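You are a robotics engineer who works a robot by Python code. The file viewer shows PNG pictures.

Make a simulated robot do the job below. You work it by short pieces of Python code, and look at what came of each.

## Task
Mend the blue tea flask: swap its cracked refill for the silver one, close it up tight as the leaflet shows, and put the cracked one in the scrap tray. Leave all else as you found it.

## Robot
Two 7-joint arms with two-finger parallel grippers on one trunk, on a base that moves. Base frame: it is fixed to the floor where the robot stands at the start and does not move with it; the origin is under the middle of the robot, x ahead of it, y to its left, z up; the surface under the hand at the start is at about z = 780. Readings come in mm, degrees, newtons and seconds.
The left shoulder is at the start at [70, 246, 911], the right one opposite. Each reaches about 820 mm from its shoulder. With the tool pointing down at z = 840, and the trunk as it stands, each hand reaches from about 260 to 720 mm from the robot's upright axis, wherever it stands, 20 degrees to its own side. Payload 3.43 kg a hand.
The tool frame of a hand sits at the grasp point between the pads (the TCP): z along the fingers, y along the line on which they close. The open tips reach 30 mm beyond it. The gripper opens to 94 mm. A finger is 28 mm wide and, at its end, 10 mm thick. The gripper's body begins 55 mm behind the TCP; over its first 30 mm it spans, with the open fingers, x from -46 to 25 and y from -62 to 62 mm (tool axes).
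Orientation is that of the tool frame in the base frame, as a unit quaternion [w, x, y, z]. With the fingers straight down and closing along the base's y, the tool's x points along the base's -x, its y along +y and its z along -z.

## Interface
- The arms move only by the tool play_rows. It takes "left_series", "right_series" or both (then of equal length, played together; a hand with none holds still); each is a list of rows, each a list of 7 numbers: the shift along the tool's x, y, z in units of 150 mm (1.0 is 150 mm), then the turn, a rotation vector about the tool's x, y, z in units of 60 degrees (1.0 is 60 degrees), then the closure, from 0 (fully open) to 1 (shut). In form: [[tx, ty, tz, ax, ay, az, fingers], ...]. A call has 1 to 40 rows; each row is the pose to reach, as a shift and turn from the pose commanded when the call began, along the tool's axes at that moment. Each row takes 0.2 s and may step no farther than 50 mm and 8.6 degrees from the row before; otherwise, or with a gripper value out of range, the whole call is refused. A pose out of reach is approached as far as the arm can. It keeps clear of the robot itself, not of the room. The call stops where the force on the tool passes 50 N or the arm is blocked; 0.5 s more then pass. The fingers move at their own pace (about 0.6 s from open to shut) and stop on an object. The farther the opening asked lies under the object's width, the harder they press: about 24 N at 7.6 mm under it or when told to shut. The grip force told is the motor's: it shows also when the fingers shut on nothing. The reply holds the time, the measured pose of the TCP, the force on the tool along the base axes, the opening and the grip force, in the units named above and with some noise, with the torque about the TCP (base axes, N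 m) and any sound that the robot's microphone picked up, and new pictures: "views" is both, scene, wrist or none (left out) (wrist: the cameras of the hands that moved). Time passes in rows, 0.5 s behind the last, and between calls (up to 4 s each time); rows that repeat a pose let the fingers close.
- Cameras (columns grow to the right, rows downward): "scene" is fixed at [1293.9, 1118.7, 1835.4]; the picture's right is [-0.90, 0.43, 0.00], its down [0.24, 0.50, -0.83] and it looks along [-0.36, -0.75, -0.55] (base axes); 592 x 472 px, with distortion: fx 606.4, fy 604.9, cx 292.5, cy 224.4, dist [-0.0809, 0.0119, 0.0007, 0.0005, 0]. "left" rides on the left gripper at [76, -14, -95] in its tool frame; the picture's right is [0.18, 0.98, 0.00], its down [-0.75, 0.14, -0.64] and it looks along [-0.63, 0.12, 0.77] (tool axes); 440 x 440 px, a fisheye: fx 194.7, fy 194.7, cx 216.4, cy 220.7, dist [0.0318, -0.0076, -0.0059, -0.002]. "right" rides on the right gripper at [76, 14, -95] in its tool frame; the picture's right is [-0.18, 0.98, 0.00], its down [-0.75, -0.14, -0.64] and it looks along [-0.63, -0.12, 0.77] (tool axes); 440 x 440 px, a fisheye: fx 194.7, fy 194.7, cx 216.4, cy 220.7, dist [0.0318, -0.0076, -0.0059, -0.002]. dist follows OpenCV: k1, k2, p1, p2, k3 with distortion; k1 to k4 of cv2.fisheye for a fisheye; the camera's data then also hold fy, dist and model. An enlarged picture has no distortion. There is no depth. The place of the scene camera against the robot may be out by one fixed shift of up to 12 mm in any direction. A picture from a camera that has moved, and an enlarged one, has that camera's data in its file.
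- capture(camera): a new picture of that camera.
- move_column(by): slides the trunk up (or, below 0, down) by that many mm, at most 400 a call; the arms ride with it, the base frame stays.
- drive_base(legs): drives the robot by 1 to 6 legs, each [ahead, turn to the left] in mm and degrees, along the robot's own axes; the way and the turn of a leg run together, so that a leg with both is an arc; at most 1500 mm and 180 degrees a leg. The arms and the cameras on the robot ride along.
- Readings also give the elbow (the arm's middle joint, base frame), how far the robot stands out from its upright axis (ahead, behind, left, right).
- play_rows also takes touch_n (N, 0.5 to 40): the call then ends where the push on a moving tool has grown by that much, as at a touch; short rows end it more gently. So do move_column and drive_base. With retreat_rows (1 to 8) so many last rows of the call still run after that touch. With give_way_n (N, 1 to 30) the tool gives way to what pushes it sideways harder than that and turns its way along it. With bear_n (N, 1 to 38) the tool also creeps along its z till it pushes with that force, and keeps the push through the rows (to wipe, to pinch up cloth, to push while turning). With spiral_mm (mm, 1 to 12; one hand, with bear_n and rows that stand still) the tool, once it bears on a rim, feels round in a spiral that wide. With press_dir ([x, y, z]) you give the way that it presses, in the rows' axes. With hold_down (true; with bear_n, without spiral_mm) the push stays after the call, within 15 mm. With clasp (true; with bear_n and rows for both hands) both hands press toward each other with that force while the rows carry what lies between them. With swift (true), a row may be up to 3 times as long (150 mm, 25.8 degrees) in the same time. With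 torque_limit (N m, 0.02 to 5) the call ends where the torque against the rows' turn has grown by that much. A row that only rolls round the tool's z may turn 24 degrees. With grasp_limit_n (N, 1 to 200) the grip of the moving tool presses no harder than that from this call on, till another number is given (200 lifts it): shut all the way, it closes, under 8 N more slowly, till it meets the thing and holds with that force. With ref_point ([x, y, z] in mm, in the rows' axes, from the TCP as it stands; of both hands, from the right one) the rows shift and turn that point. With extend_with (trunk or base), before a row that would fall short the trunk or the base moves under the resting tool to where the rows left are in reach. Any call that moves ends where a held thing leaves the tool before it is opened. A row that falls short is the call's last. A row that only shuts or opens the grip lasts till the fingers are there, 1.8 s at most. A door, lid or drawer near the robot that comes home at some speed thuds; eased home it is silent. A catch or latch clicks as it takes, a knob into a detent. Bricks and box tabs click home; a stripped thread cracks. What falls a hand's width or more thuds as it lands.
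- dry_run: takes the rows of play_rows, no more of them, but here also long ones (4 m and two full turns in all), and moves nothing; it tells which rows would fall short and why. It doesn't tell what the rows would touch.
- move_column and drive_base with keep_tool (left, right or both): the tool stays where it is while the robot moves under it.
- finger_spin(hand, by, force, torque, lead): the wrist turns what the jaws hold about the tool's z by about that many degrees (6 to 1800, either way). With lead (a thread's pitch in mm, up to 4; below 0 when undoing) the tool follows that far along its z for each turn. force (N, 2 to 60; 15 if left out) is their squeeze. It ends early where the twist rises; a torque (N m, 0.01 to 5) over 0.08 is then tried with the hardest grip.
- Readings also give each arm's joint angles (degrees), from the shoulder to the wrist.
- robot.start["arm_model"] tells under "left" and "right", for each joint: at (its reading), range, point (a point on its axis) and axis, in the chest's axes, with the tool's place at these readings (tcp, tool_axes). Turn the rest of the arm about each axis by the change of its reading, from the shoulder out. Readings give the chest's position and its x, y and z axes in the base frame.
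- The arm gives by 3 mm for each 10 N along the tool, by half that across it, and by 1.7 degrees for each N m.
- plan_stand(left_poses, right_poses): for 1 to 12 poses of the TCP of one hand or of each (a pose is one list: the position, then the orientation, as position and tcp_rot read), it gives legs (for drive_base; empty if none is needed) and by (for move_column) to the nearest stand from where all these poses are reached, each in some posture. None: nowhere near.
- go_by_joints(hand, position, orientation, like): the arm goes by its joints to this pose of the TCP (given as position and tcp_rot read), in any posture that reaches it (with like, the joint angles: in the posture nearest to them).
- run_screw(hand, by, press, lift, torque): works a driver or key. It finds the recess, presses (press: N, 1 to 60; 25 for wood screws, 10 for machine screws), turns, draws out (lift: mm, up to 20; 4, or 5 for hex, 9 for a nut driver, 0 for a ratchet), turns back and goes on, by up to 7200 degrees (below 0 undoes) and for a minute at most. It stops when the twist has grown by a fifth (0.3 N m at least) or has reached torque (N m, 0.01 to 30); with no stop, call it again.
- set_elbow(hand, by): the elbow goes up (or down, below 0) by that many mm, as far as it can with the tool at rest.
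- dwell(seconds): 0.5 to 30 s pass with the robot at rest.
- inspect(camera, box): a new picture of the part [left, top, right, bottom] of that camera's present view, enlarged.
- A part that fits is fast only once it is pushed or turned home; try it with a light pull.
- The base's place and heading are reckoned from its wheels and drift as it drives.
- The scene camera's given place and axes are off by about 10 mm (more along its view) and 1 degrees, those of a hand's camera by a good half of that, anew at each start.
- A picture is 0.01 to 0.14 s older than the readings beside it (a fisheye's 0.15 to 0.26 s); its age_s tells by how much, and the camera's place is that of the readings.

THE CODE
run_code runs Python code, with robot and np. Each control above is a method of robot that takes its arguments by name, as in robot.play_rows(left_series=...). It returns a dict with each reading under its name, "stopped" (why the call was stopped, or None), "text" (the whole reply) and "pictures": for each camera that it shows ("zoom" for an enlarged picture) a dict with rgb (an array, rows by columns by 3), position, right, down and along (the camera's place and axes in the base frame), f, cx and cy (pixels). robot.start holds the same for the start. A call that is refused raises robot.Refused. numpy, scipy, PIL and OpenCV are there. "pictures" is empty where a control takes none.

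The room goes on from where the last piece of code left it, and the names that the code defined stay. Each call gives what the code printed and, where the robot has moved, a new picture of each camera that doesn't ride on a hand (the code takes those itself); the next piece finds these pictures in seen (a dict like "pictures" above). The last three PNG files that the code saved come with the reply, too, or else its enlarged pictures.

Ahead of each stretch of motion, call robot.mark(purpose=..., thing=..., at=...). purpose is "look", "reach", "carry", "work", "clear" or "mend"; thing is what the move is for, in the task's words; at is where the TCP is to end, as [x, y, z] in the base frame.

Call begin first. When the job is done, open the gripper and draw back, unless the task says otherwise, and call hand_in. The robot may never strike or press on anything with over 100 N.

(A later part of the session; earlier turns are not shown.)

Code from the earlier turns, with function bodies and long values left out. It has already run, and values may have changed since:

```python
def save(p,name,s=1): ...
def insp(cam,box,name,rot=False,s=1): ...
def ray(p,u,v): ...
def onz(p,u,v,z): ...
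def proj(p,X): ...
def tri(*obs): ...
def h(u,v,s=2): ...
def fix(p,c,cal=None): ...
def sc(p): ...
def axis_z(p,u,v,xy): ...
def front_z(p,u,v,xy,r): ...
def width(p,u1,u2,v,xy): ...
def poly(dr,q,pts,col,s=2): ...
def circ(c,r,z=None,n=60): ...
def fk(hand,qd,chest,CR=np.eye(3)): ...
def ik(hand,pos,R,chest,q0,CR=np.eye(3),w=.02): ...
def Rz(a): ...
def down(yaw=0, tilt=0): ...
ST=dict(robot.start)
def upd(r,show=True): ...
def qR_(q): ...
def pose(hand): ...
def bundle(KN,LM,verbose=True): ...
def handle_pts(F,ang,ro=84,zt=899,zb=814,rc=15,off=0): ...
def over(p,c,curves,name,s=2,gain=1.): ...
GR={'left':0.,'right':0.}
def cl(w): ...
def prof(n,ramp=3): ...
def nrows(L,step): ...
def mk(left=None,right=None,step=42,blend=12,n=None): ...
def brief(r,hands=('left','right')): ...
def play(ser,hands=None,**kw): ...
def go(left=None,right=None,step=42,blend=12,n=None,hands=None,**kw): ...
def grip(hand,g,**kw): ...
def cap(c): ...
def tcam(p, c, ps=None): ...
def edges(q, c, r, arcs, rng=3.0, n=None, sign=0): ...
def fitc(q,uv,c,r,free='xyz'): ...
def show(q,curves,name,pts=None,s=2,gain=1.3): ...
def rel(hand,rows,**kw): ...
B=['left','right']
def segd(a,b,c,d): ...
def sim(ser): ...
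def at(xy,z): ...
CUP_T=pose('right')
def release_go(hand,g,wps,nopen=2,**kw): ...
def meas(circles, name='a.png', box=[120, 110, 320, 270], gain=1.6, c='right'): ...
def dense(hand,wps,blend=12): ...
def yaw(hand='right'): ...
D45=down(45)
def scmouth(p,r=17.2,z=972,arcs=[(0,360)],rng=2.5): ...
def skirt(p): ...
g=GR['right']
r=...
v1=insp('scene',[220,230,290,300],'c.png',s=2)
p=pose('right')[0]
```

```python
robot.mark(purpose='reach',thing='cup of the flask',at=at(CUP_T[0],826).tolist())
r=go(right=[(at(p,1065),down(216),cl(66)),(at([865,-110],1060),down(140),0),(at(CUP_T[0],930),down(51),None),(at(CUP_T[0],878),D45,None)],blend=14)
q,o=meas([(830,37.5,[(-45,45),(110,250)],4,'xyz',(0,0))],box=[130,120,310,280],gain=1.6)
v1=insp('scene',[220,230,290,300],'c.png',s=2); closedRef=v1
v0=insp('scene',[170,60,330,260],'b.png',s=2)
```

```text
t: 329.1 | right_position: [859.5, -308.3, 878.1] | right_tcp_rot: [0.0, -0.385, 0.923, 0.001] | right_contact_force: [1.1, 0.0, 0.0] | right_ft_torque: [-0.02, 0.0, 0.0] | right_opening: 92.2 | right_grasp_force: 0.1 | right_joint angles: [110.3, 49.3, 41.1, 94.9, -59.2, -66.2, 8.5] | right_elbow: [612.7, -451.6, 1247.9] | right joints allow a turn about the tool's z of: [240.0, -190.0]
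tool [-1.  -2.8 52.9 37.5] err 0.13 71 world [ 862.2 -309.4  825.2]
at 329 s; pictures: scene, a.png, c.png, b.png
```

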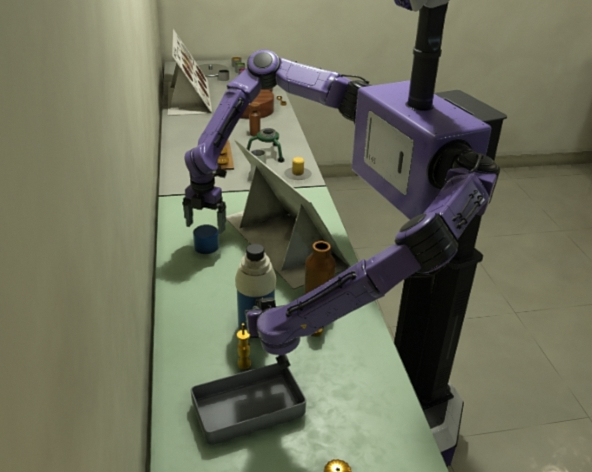

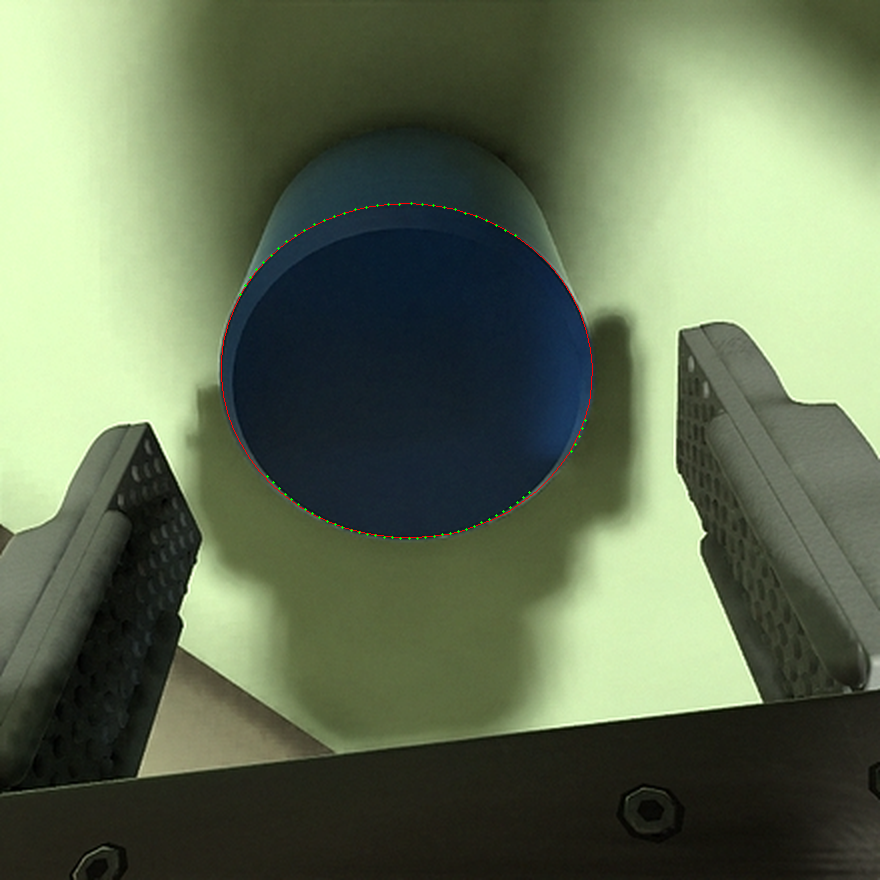

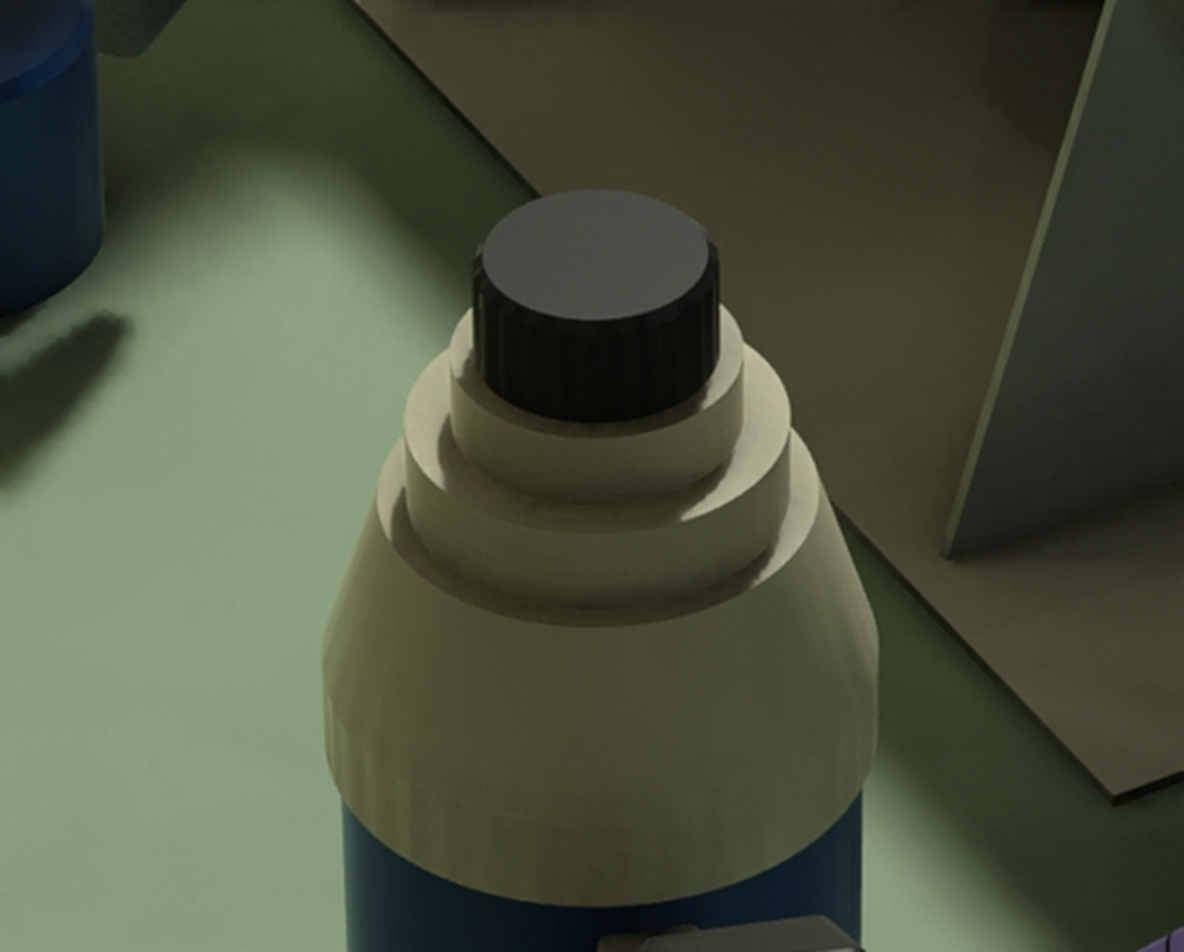

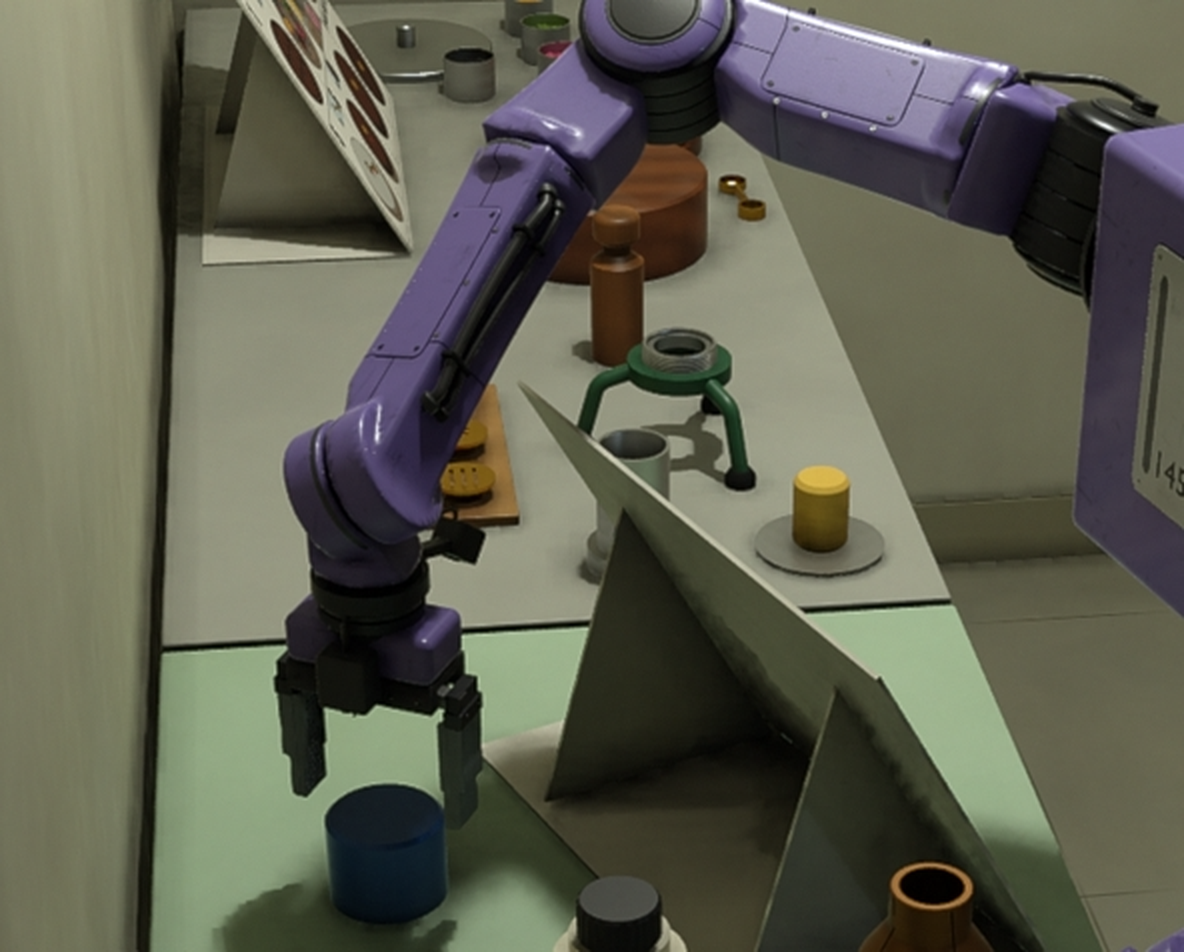

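```python
F=np.array([855.9,65.3])
r=rel('right',[[-.2,-.8,10,0,0,0,0],[-.4,-1.6,28,0,0,0,0],[-.4,-1.6,44,0,0,0,cl(91)],[-.4,-1.6,53,0,0,0,cl(88)],[-.4,-1.6,53,0,0,0,cl(80)]])
r=grip('right',cl(60))
q,o=meas([(832,37.5,[(-45,45),(110,135),(225,260)],3,'xyz',(0,0)),(778.5,37.5,[(-50,45)],2.5,'xyz',(0,0))],box=[130,120,310,290],gain=1.6); CT=o
if 72<ST['right_opening']<78:
    T=F-(D45@np.r_[o[0][:2],0])[:2]
    p=pose('right')[0]; CUP_P=p
    robot.mark(purpose='carry',thing='cup of the flask',at=at(T,p[2]+186).tolist())
    r=go(right=[(at(p,890),D45,None),(at([857,-40],1080),None,None),(at(T,1090),None,None),(at(T,p[2]+211),None,None)],blend=14,step=38)
    v1=insp('scene',[220,220,290,290],'c.png',s=2)
    q,o2=meas([(961,38.2,[(-60,60)],2,'xyz',(0,0))],name='b.png',box=[150,120,290,260],gain=1.4)
```

```text
t: 330.7 | right_position: [860.9, -308.9, 825.6] | right_tcp_rot: [0.002, -0.385, 0.923, 0.0] | right_contact_force: [0.0, -0.4, 0.8] | right_ft_torque: [0.0, 0.03, -0.01] | right_opening: 80.3 | right_grasp_force: 0.0 | right_joint angles: [102.6, 46.1, 41.2, 90.1, -63.1, -59.2, 6.5] | right_elbow: [625.6, -438.3, 1221.5] | right joints allow a turn about the tool's z of: [250.0, -180.0]
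t: 331.3 | right_position: [860.9, -309.0, 825.4] | right_tcp_rot: [0.002, -0.38, 0.925, 0.0] | right_contact_force: [0.4, -0.2, 0.4] | right_mean force: [0.15, 0.31, 0.12] | right_ft_torque: [-0.01, 0.02, 0.04] | right_opening: 74.7 | right_grasp_force: 23.6 | right_joint angles: [102.6, 46.1, 41.0, 90.1, -63.1, -59.1, 7.0] | right_elbow: [625.6, -438.3, 1221.5] | right joints allow a turn about the tool's z of: [250.0, -180.0]
tool [-0.6 -0.9 -5.1 37.5] err 0.11 49 world [ 861.9 -309.2  830.5]
tool [ 0.1 -0.4 49.5 37.5] err 0.03 32 world [ 861.3 -309.3  775.9]
t: 335.2 | right_position: [853.1, 65.3, 1034.8] | right_tcp_rot: [-0.003, -0.385, 0.923, -0.001] | right_contact_force: [1.1, 0.2, -0.1] | right_ft_torque: [0.01, -0.03, 0.0] | right_opening: 74.6 | right_grasp_force: 24.1 | right_joint angles: [118.3, -3.3, 57.7, 73.2, -26.4, -83.8, 39.6] | right_elbow: [670.9, -204.2, 1316.1] | right joints allow a turn about the tool's z of: [120.0, -260.0]
tool [ 3.4  2.3 52.9 38.2] err 0.16 33 world [848.8  64.3 982. ]
at 335 s; pictures: scene, a.png, c.png, b.png
```

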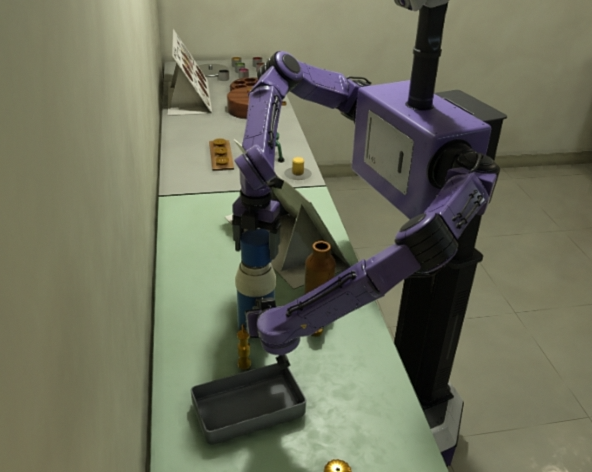

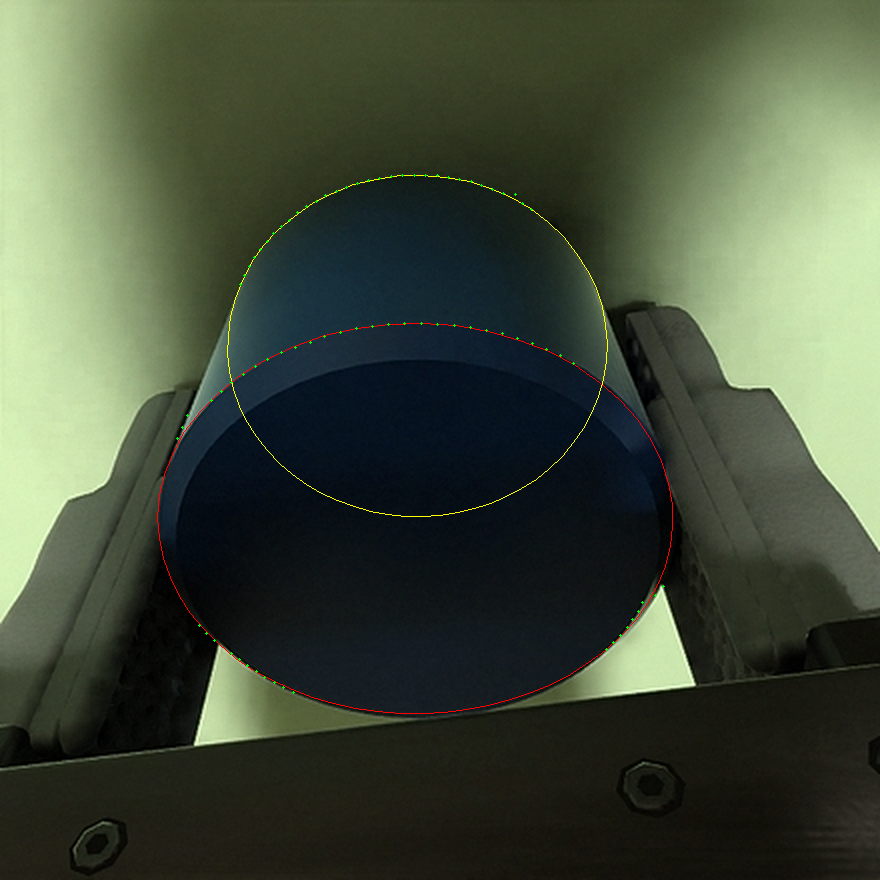

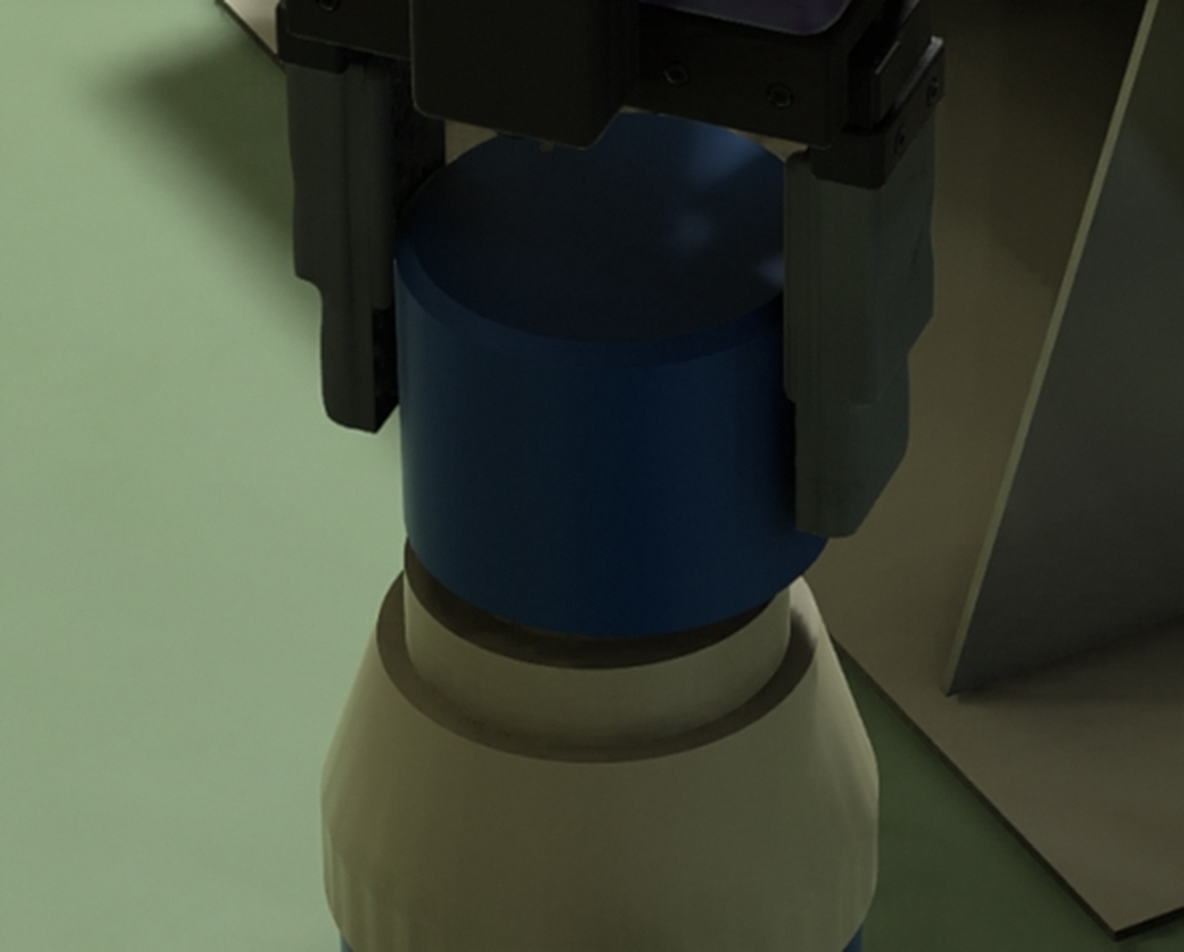

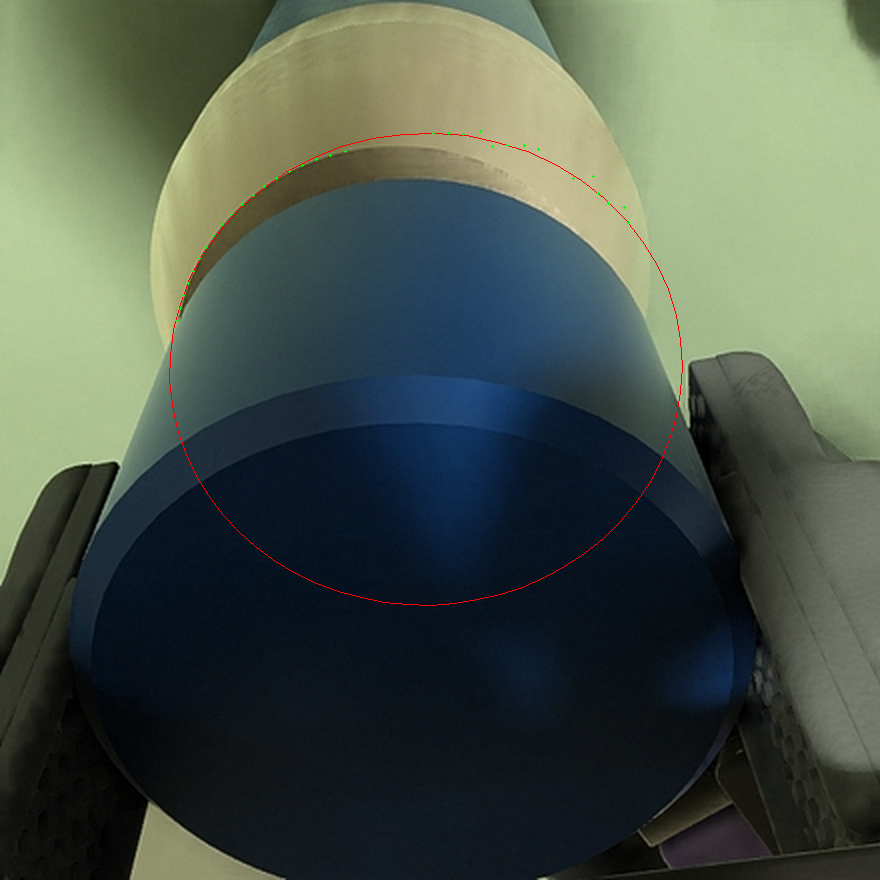

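```python
q,o2=meas([(961,38.2,[(-60,25)],2,'xyz',(-3,-2.5)),(961,38.2,[(-60,25)],2,'xy',(-3,-2.5)),(908.5,48.5,[(-35,35)],2,'xy',(-3,-2.5)),(988,37.5,[(-50,50)],2,'xyz',(0,0)),(988,37.5,[(-50,50)],2,'xy',(0,0))],name='b.png',box=[150,110,290,250],gain=1.2)
q=sc(v1); Fs=np.array([854.2,64.4])
for z,rr in ((980.2,33.2),(988.5,37.3),(990.5,37.3)):
    x=np.r_[Fs+([-3.5,1.5] if z>981 else [0,0]),z,rr]
    for rg in (2.5,1):
        e=edges(q,x[:3],x[3],[(0,125)],rg); x,err=fitc(q,e,x[:3],x[3],'xy')
    print(x,err)
```

```text
tool [-3.5 -3.3 76.5 38.2] err 0.03 29 world [857.6  65.2 958.3]
tool [-2.9 -2.9 73.8 38.2] err 0.05 29 world [856.8  65.  961. ]
tool [ -3.1  -3.3 126.3  48.5] err 0.02 24 world [857.   64.7 908.5]
tool [ 0.1 -0.5 49.1 37.5] err 0.03 34 world [853.2  64.6 985.7]
tool [ 0.7 -0.4 46.8 37.5] err 0.07 33 world [852.6  64.3 988. ]
[854.3  64.2 980.2  33.2] 0.04
[849.9  63.7 988.5  37.3] 0.07
[850.9  66.2 990.5  37.3] 0.1
at 335 s; pictures: b.png
```

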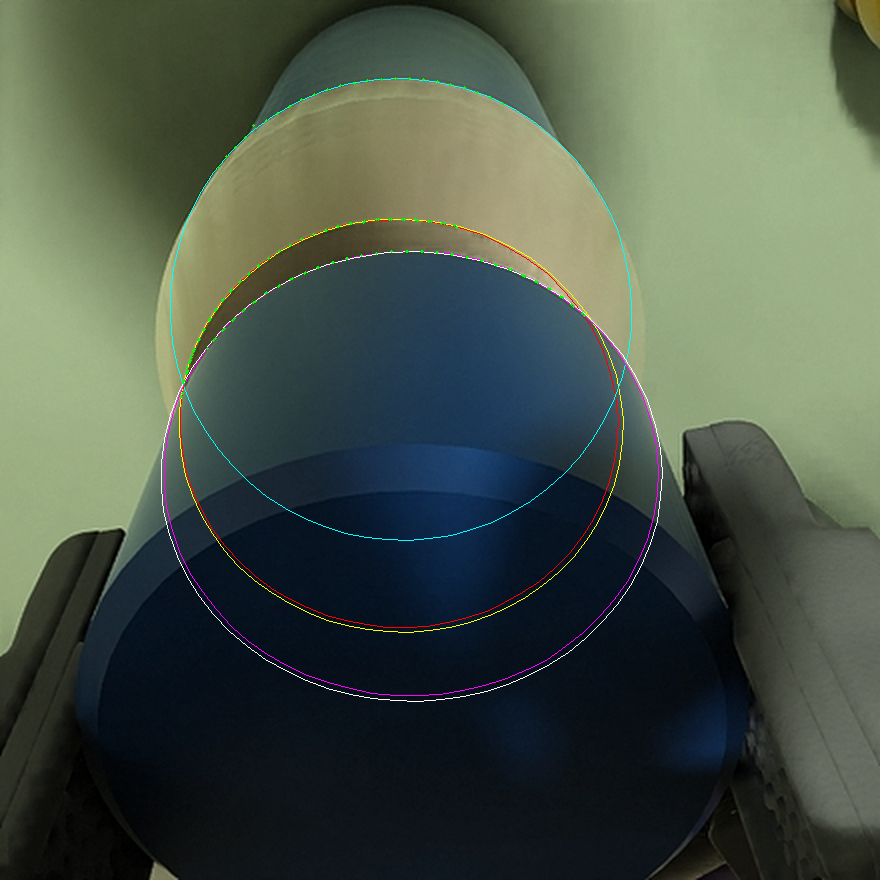

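```python
g=GR['right']
r=rel('right',[[-2.4,-1.8,z,0,0,0,g] for z in [1.5,3.5,6,8,10,12,14,16,18,20,22,24]],touch_n=4,hands=B)
v1=insp('scene',[220,220,290,290],'c.png',s=2)
q,o2=meas([(911.4,48.5,[(-35,35)],2.5,'xy',(0,0))],name='b.png',box=[150,110,290,250],gain=1.2)
```

```text
t: 337.9 | left_position: [876.1, 153.2, 899.3] | left_tcp_rot: [0.314, 0.675, 0.546, -0.384] | left_contact_force: [-1.0, -0.8, 1.1] | left_ft_torque: [-0.05, -0.11, -0.08] | left_opening: 13.6 | left_grasp_force: 23.5 | left_joint angles: [95.8, 38.0, 43.1, 74.1, 23.0, -70.5, -101.6] | left_elbow: [661.8, 410.3, 1197.9] | right_position: [855.0, 65.1, 1012.7] | right_tcp_rot: [-0.003, -0.385, 0.923, -0.001] | right_contact_force: [0.8, 0.2, 4.4] | right_ft_torque: [-0.05, -0.01, 0.0] | right_opening: 74.3 | right_grasp_force: 23.9 | right_joint angles: [115.6, -3.5, 57.3, 72.7, -29.2, -82.0, 39.4] | right_elbow: [681.7, -202.9, 1304.4] | right joints allow a turn about the tool's z of: [120.0, -240.0]
tool [ -1.4  -0.6 101.3  48.5] err 0.01 24 world [855.9  65.3 911.4]
at 338 s; pictures: scene, c.png, b.png
```

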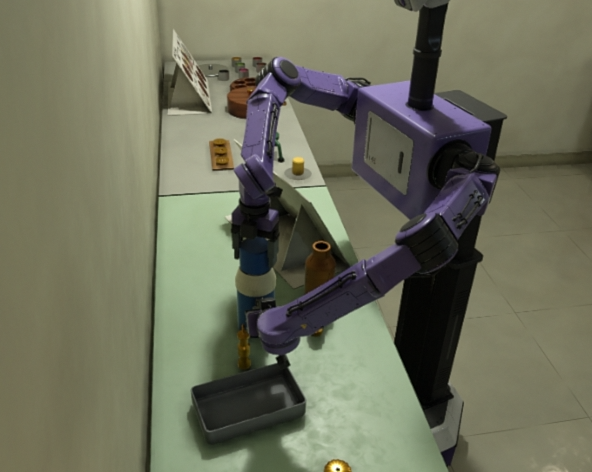

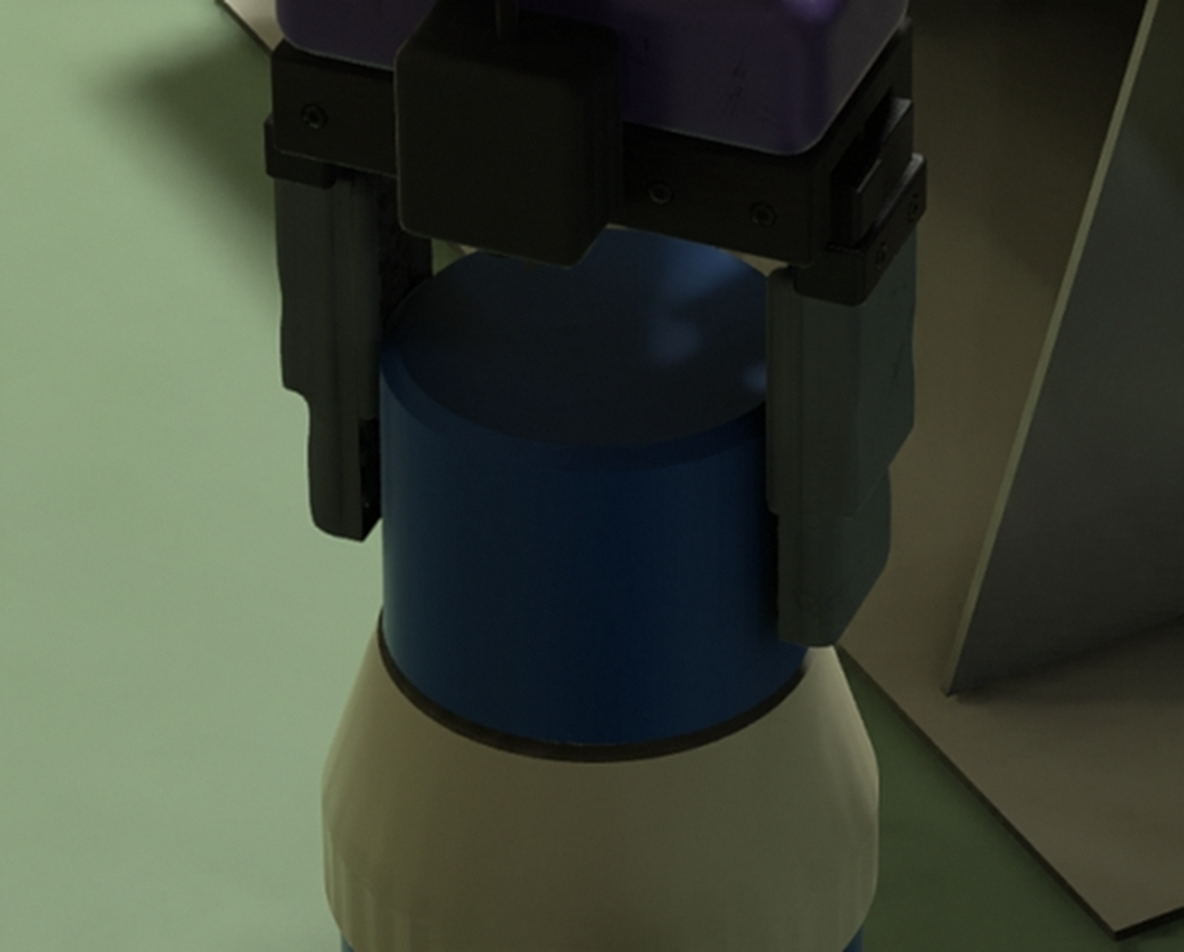

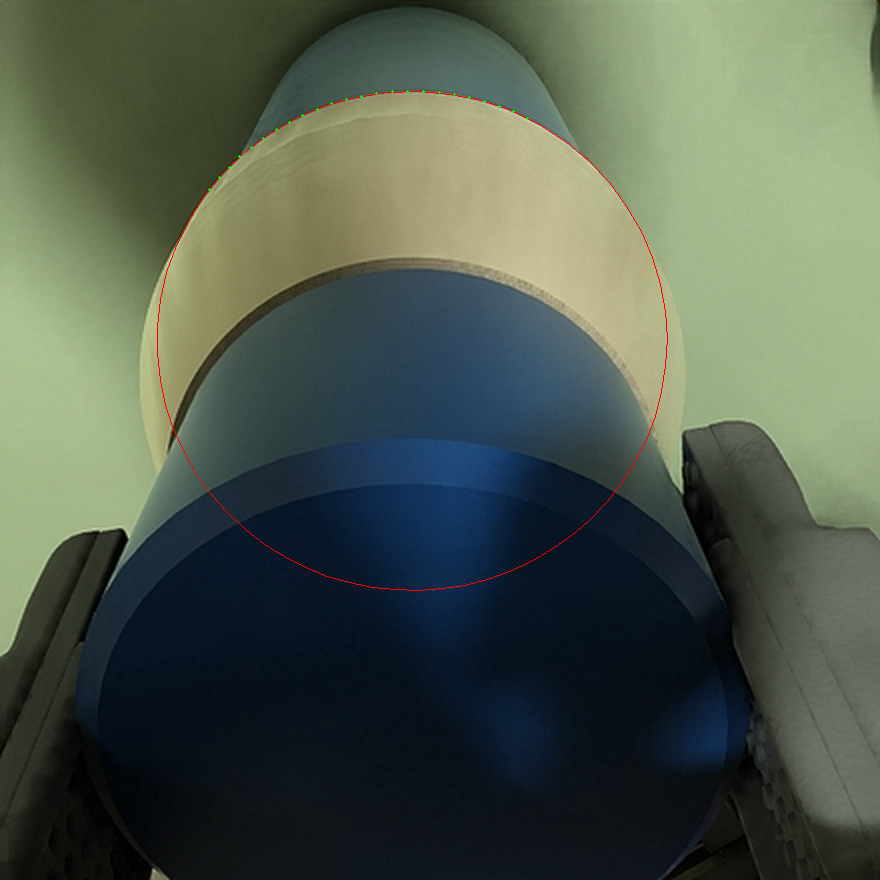

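```python
robot.mark(purpose='work',thing='cup of the flask',at=[855.5,65,1010])
r=rel('right',[[0,0,0,0,0,0,g]]*5,bear_n=20,hands=B)
v1=insp('scene',[220,220,290,290],'c.png',s=2)
v2=insp('right',[150,110,290,250],'b.png',s=2)
```

```text
t: 339.1 | left_position: [874.7, 153.2, 897.5] | left_tcp_rot: [0.314, 0.675, 0.547, -0.384] | left_contact_force: [0.2, 0.0, -0.4] | left_mean force: [0.68, -0.96, 0.03] | left_ft_torque: [0.01, -0.12, 0.03] | left_opening: 13.6 | left_grasp_force: 24.6 | left_joint angles: [95.7, 37.9, 43.1, 74.1, 23.0, -70.3, -101.6] | left_elbow: [658.0, 410.2, 1199.8] | right_position: [856.5, 66.1, 1011.0] | right_tcp_rot: [-0.002, -0.386, 0.923, -0.002] | right_contact_force: [0.6, 1.6, 18.9] | right_mean force: [0.77, 1.3, 13.64] | right_ft_torque: [-0.17, 0.11, 0.07] | right_opening: 74.5 | right_grasp_force: 24.4 | right_joint angles: [115.3, -3.8, 57.0, 72.3, -29.3, -81.8, 39.0] | right_elbow: [678.4, -201.0, 1307.8] | right joints allow a turn about the tool's z of: [120.0, -240.0] | heard: snap
at 339 s; pictures: scene, c.png, b.png
```

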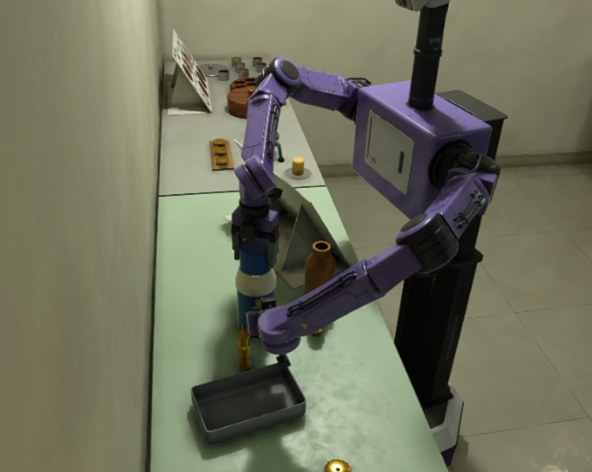

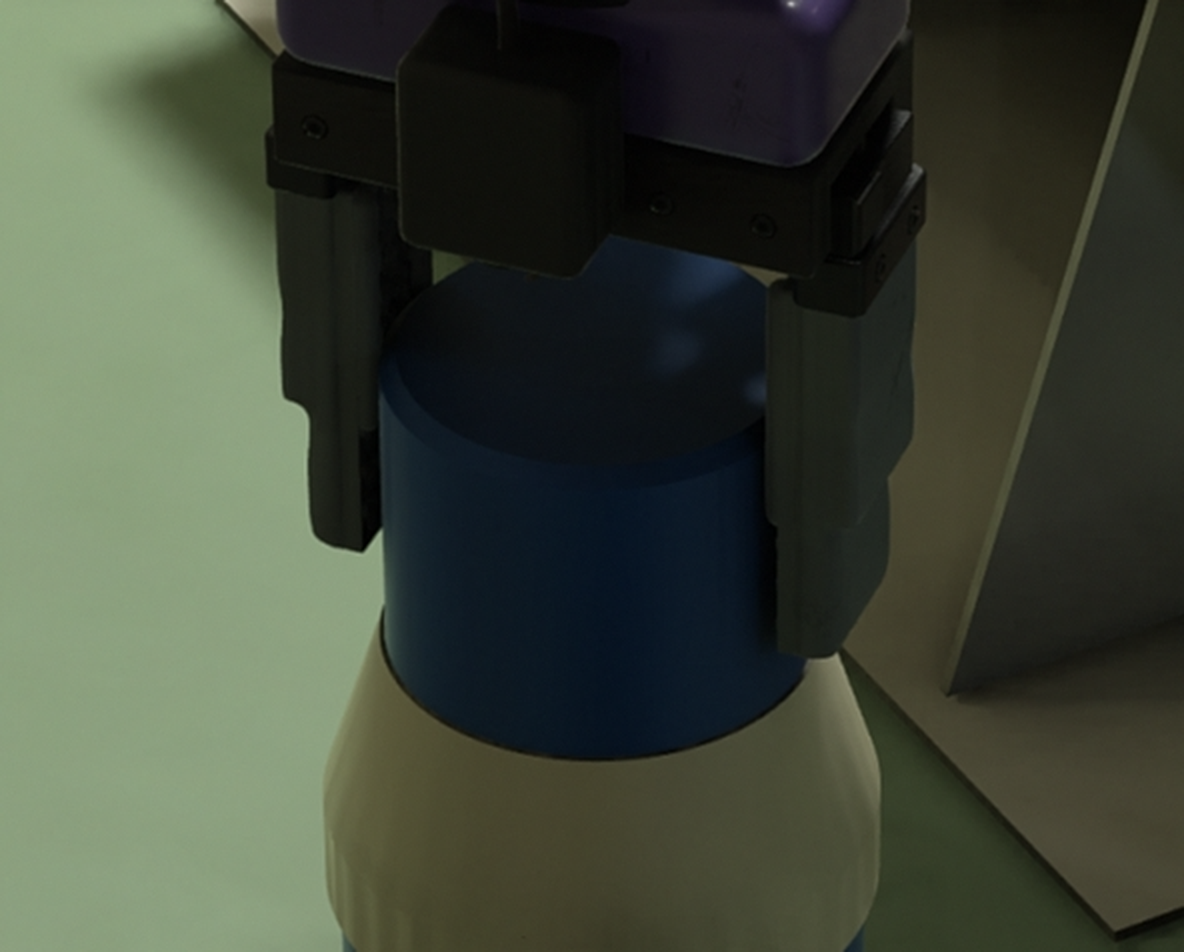

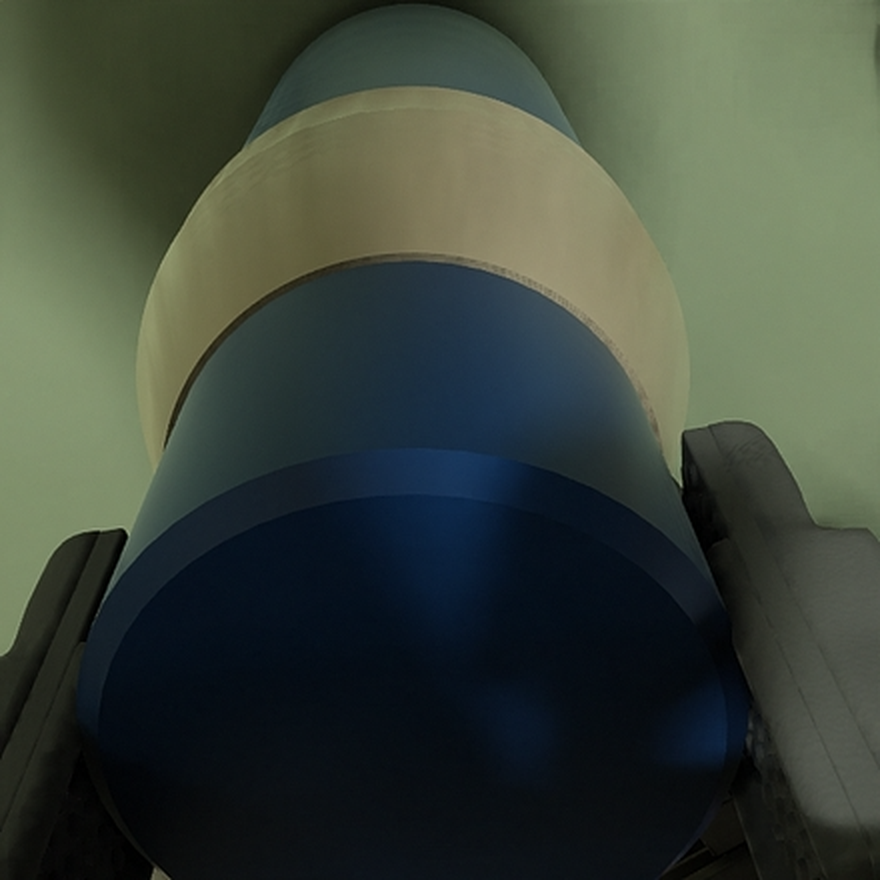

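```python
r=upd(robot.dwell(seconds=.5),False); brief(r,['right'])
fz=r['right_mean force'][2]; up=max(fz,0)*.28+.7; print(fz,up)
r=rel('right',[[0,0,-up*k,0,0,0,g] for k in (.5,.85,1,1,1)],hands=B)
v1=insp('scene',[220,220,290,290],'c.png',s=2)
```

```text
t: 339.6 | right_position: [856.5, 66.1, 1010.9] | right_tcp_rot: [-0.002, -0.386, 0.923, -0.002] | right_contact_force: [0.9, 1.4, 19.3] | right_mean force: [1.08, 1.31, 19.32] | right_ft_torque: [-0.14, 0.17, 0.08] | right_opening: 74.5 | right_grasp_force: 23.2 | right_joint angles: [115.3, -3.8, 57.0, 72.3, -29.3, -81.8, 39.0] | right_elbow: [678.4, -201.0, 1307.8]
19.32 6.1096
t: 340.7 | left_position: [875.0, 153.1, 897.6] | left_tcp_rot: [0.314, 0.674, 0.547, -0.384] | left_contact_force: [-0.6, -0.5, -0.4] | left_mean force: [-1.38, -1.08, 0.32] | left_ft_torque: [0.06, -0.13, -0.03] | left_opening: 13.6 | left_grasp_force: 24.4 | left_joint angles: [95.9, 38.0, 43.1, 74.2, 23.0, -70.3, -101.6] | left_elbow: [662.3, 410.8, 1200.5] | right_position: [856.6, 66.0, 1011.0] | right_tcp_rot: [-0.002, -0.385, 0.923, -0.001] | right_contact_force: [0.9, 1.8, 6.5] | right_mean force: [1.15, 1.88, 5.89] | right_ft_torque: [-0.08, 0.03, -0.01] | right_opening: 74.5 | right_grasp_force: 24.1 | right_joint angles: [115.6, -3.7, 56.9, 72.5, -29.2, -81.7, 39.1] | right_elbow: [683.2, -201.9, 1304.0] | right joints allow a turn about the tool's z of: [120.0, -240.0]
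at 341 s; pictures: scene, c.png
```

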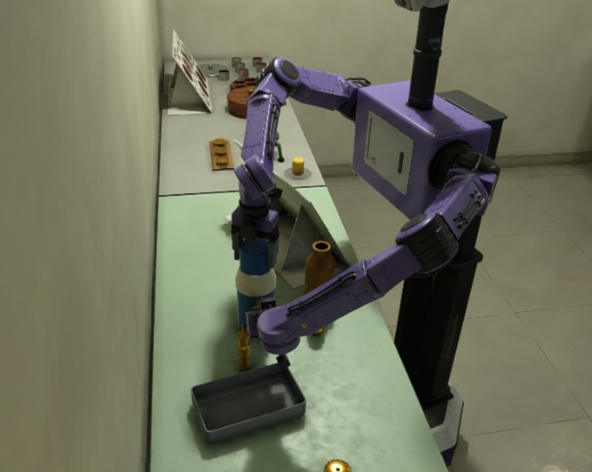

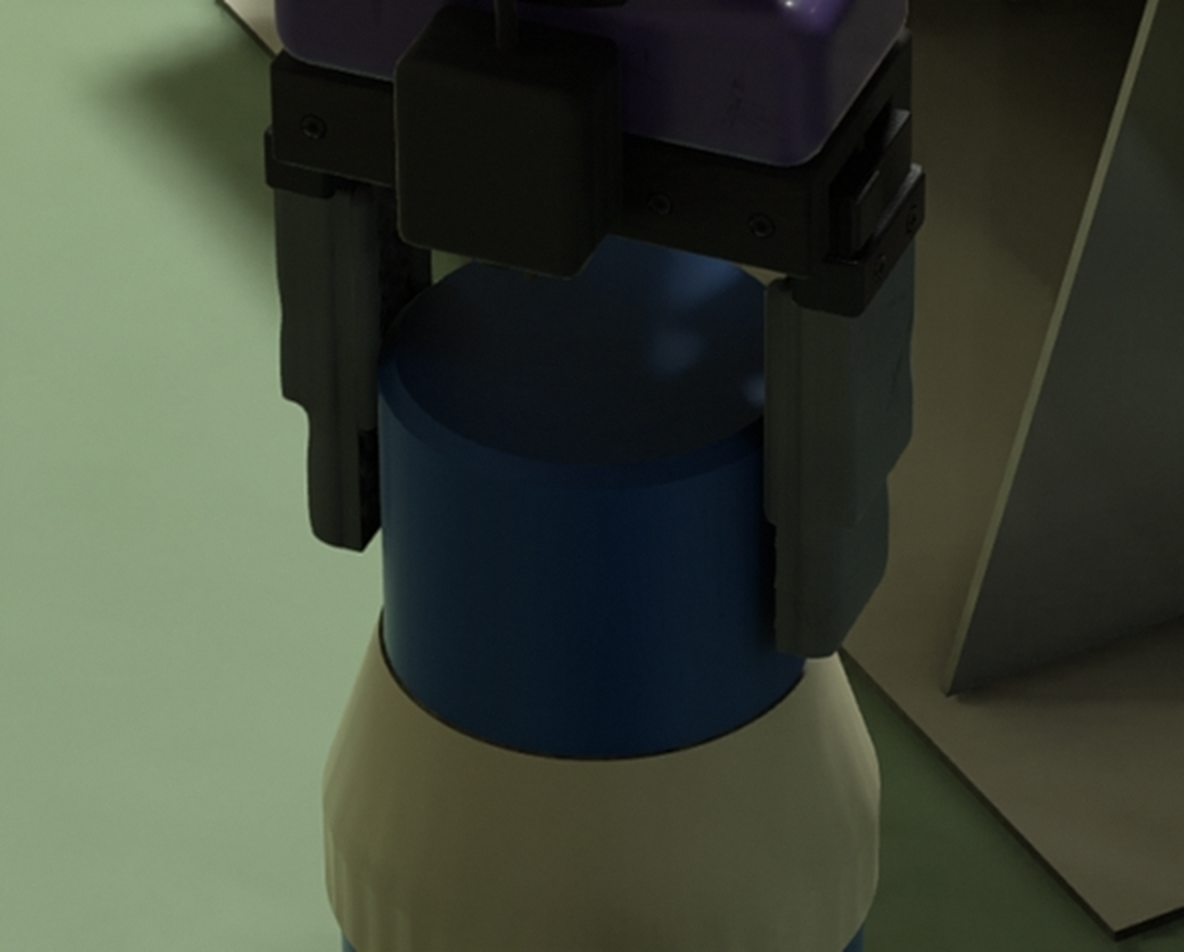

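```python
r=rel('right',[[0,0,-3.4*k,0,0,0,g] for k in (.6,1,1,1)],hands=B)
v1=insp('scene',[220,220,290,290],'c.png',s=2)
t1=insp('scene',[180,350,320,450],'a.png',s=2)
```

```text
t: 341.6 | left_position: [875.2, 152.8, 897.8] | left_tcp_rot: [0.314, 0.676, 0.545, -0.384] | left_contact_force: [-3.0, -2.1, 0.8] | left_mean force: [-2.76, -1.49, 0.9] | left_ft_torque: [0.11, -0.17, -0.13] | left_opening: 13.6 | left_grasp_force: 24.1 | left_joint angles: [96.0, 38.0, 43.0, 74.3, 22.9, -70.4, -101.6] | left_elbow: [662.3, 410.8, 1200.5] | right_position: [856.5, 65.8, 1011.2] | right_tcp_rot: [-0.002, -0.382, 0.924, -0.001] | right_contact_force: [4.0, 2.7, -2.9] | right_mean force: [2.76, 2.73, -1.76] | right_ft_torque: [-0.05, -0.03, -0.11] | right_opening: 74.5 | right_grasp_force: 24.3 | right_joint angles: [115.8, -3.7, 56.8, 72.8, -29.1, -81.6, 39.3] | right_elbow: [678.4, -200.2, 1308.0] | right joints allow a turn about the tool's z of: [120.0, -240.0]
at 342 s; pictures: scene, c.png, a.png
```

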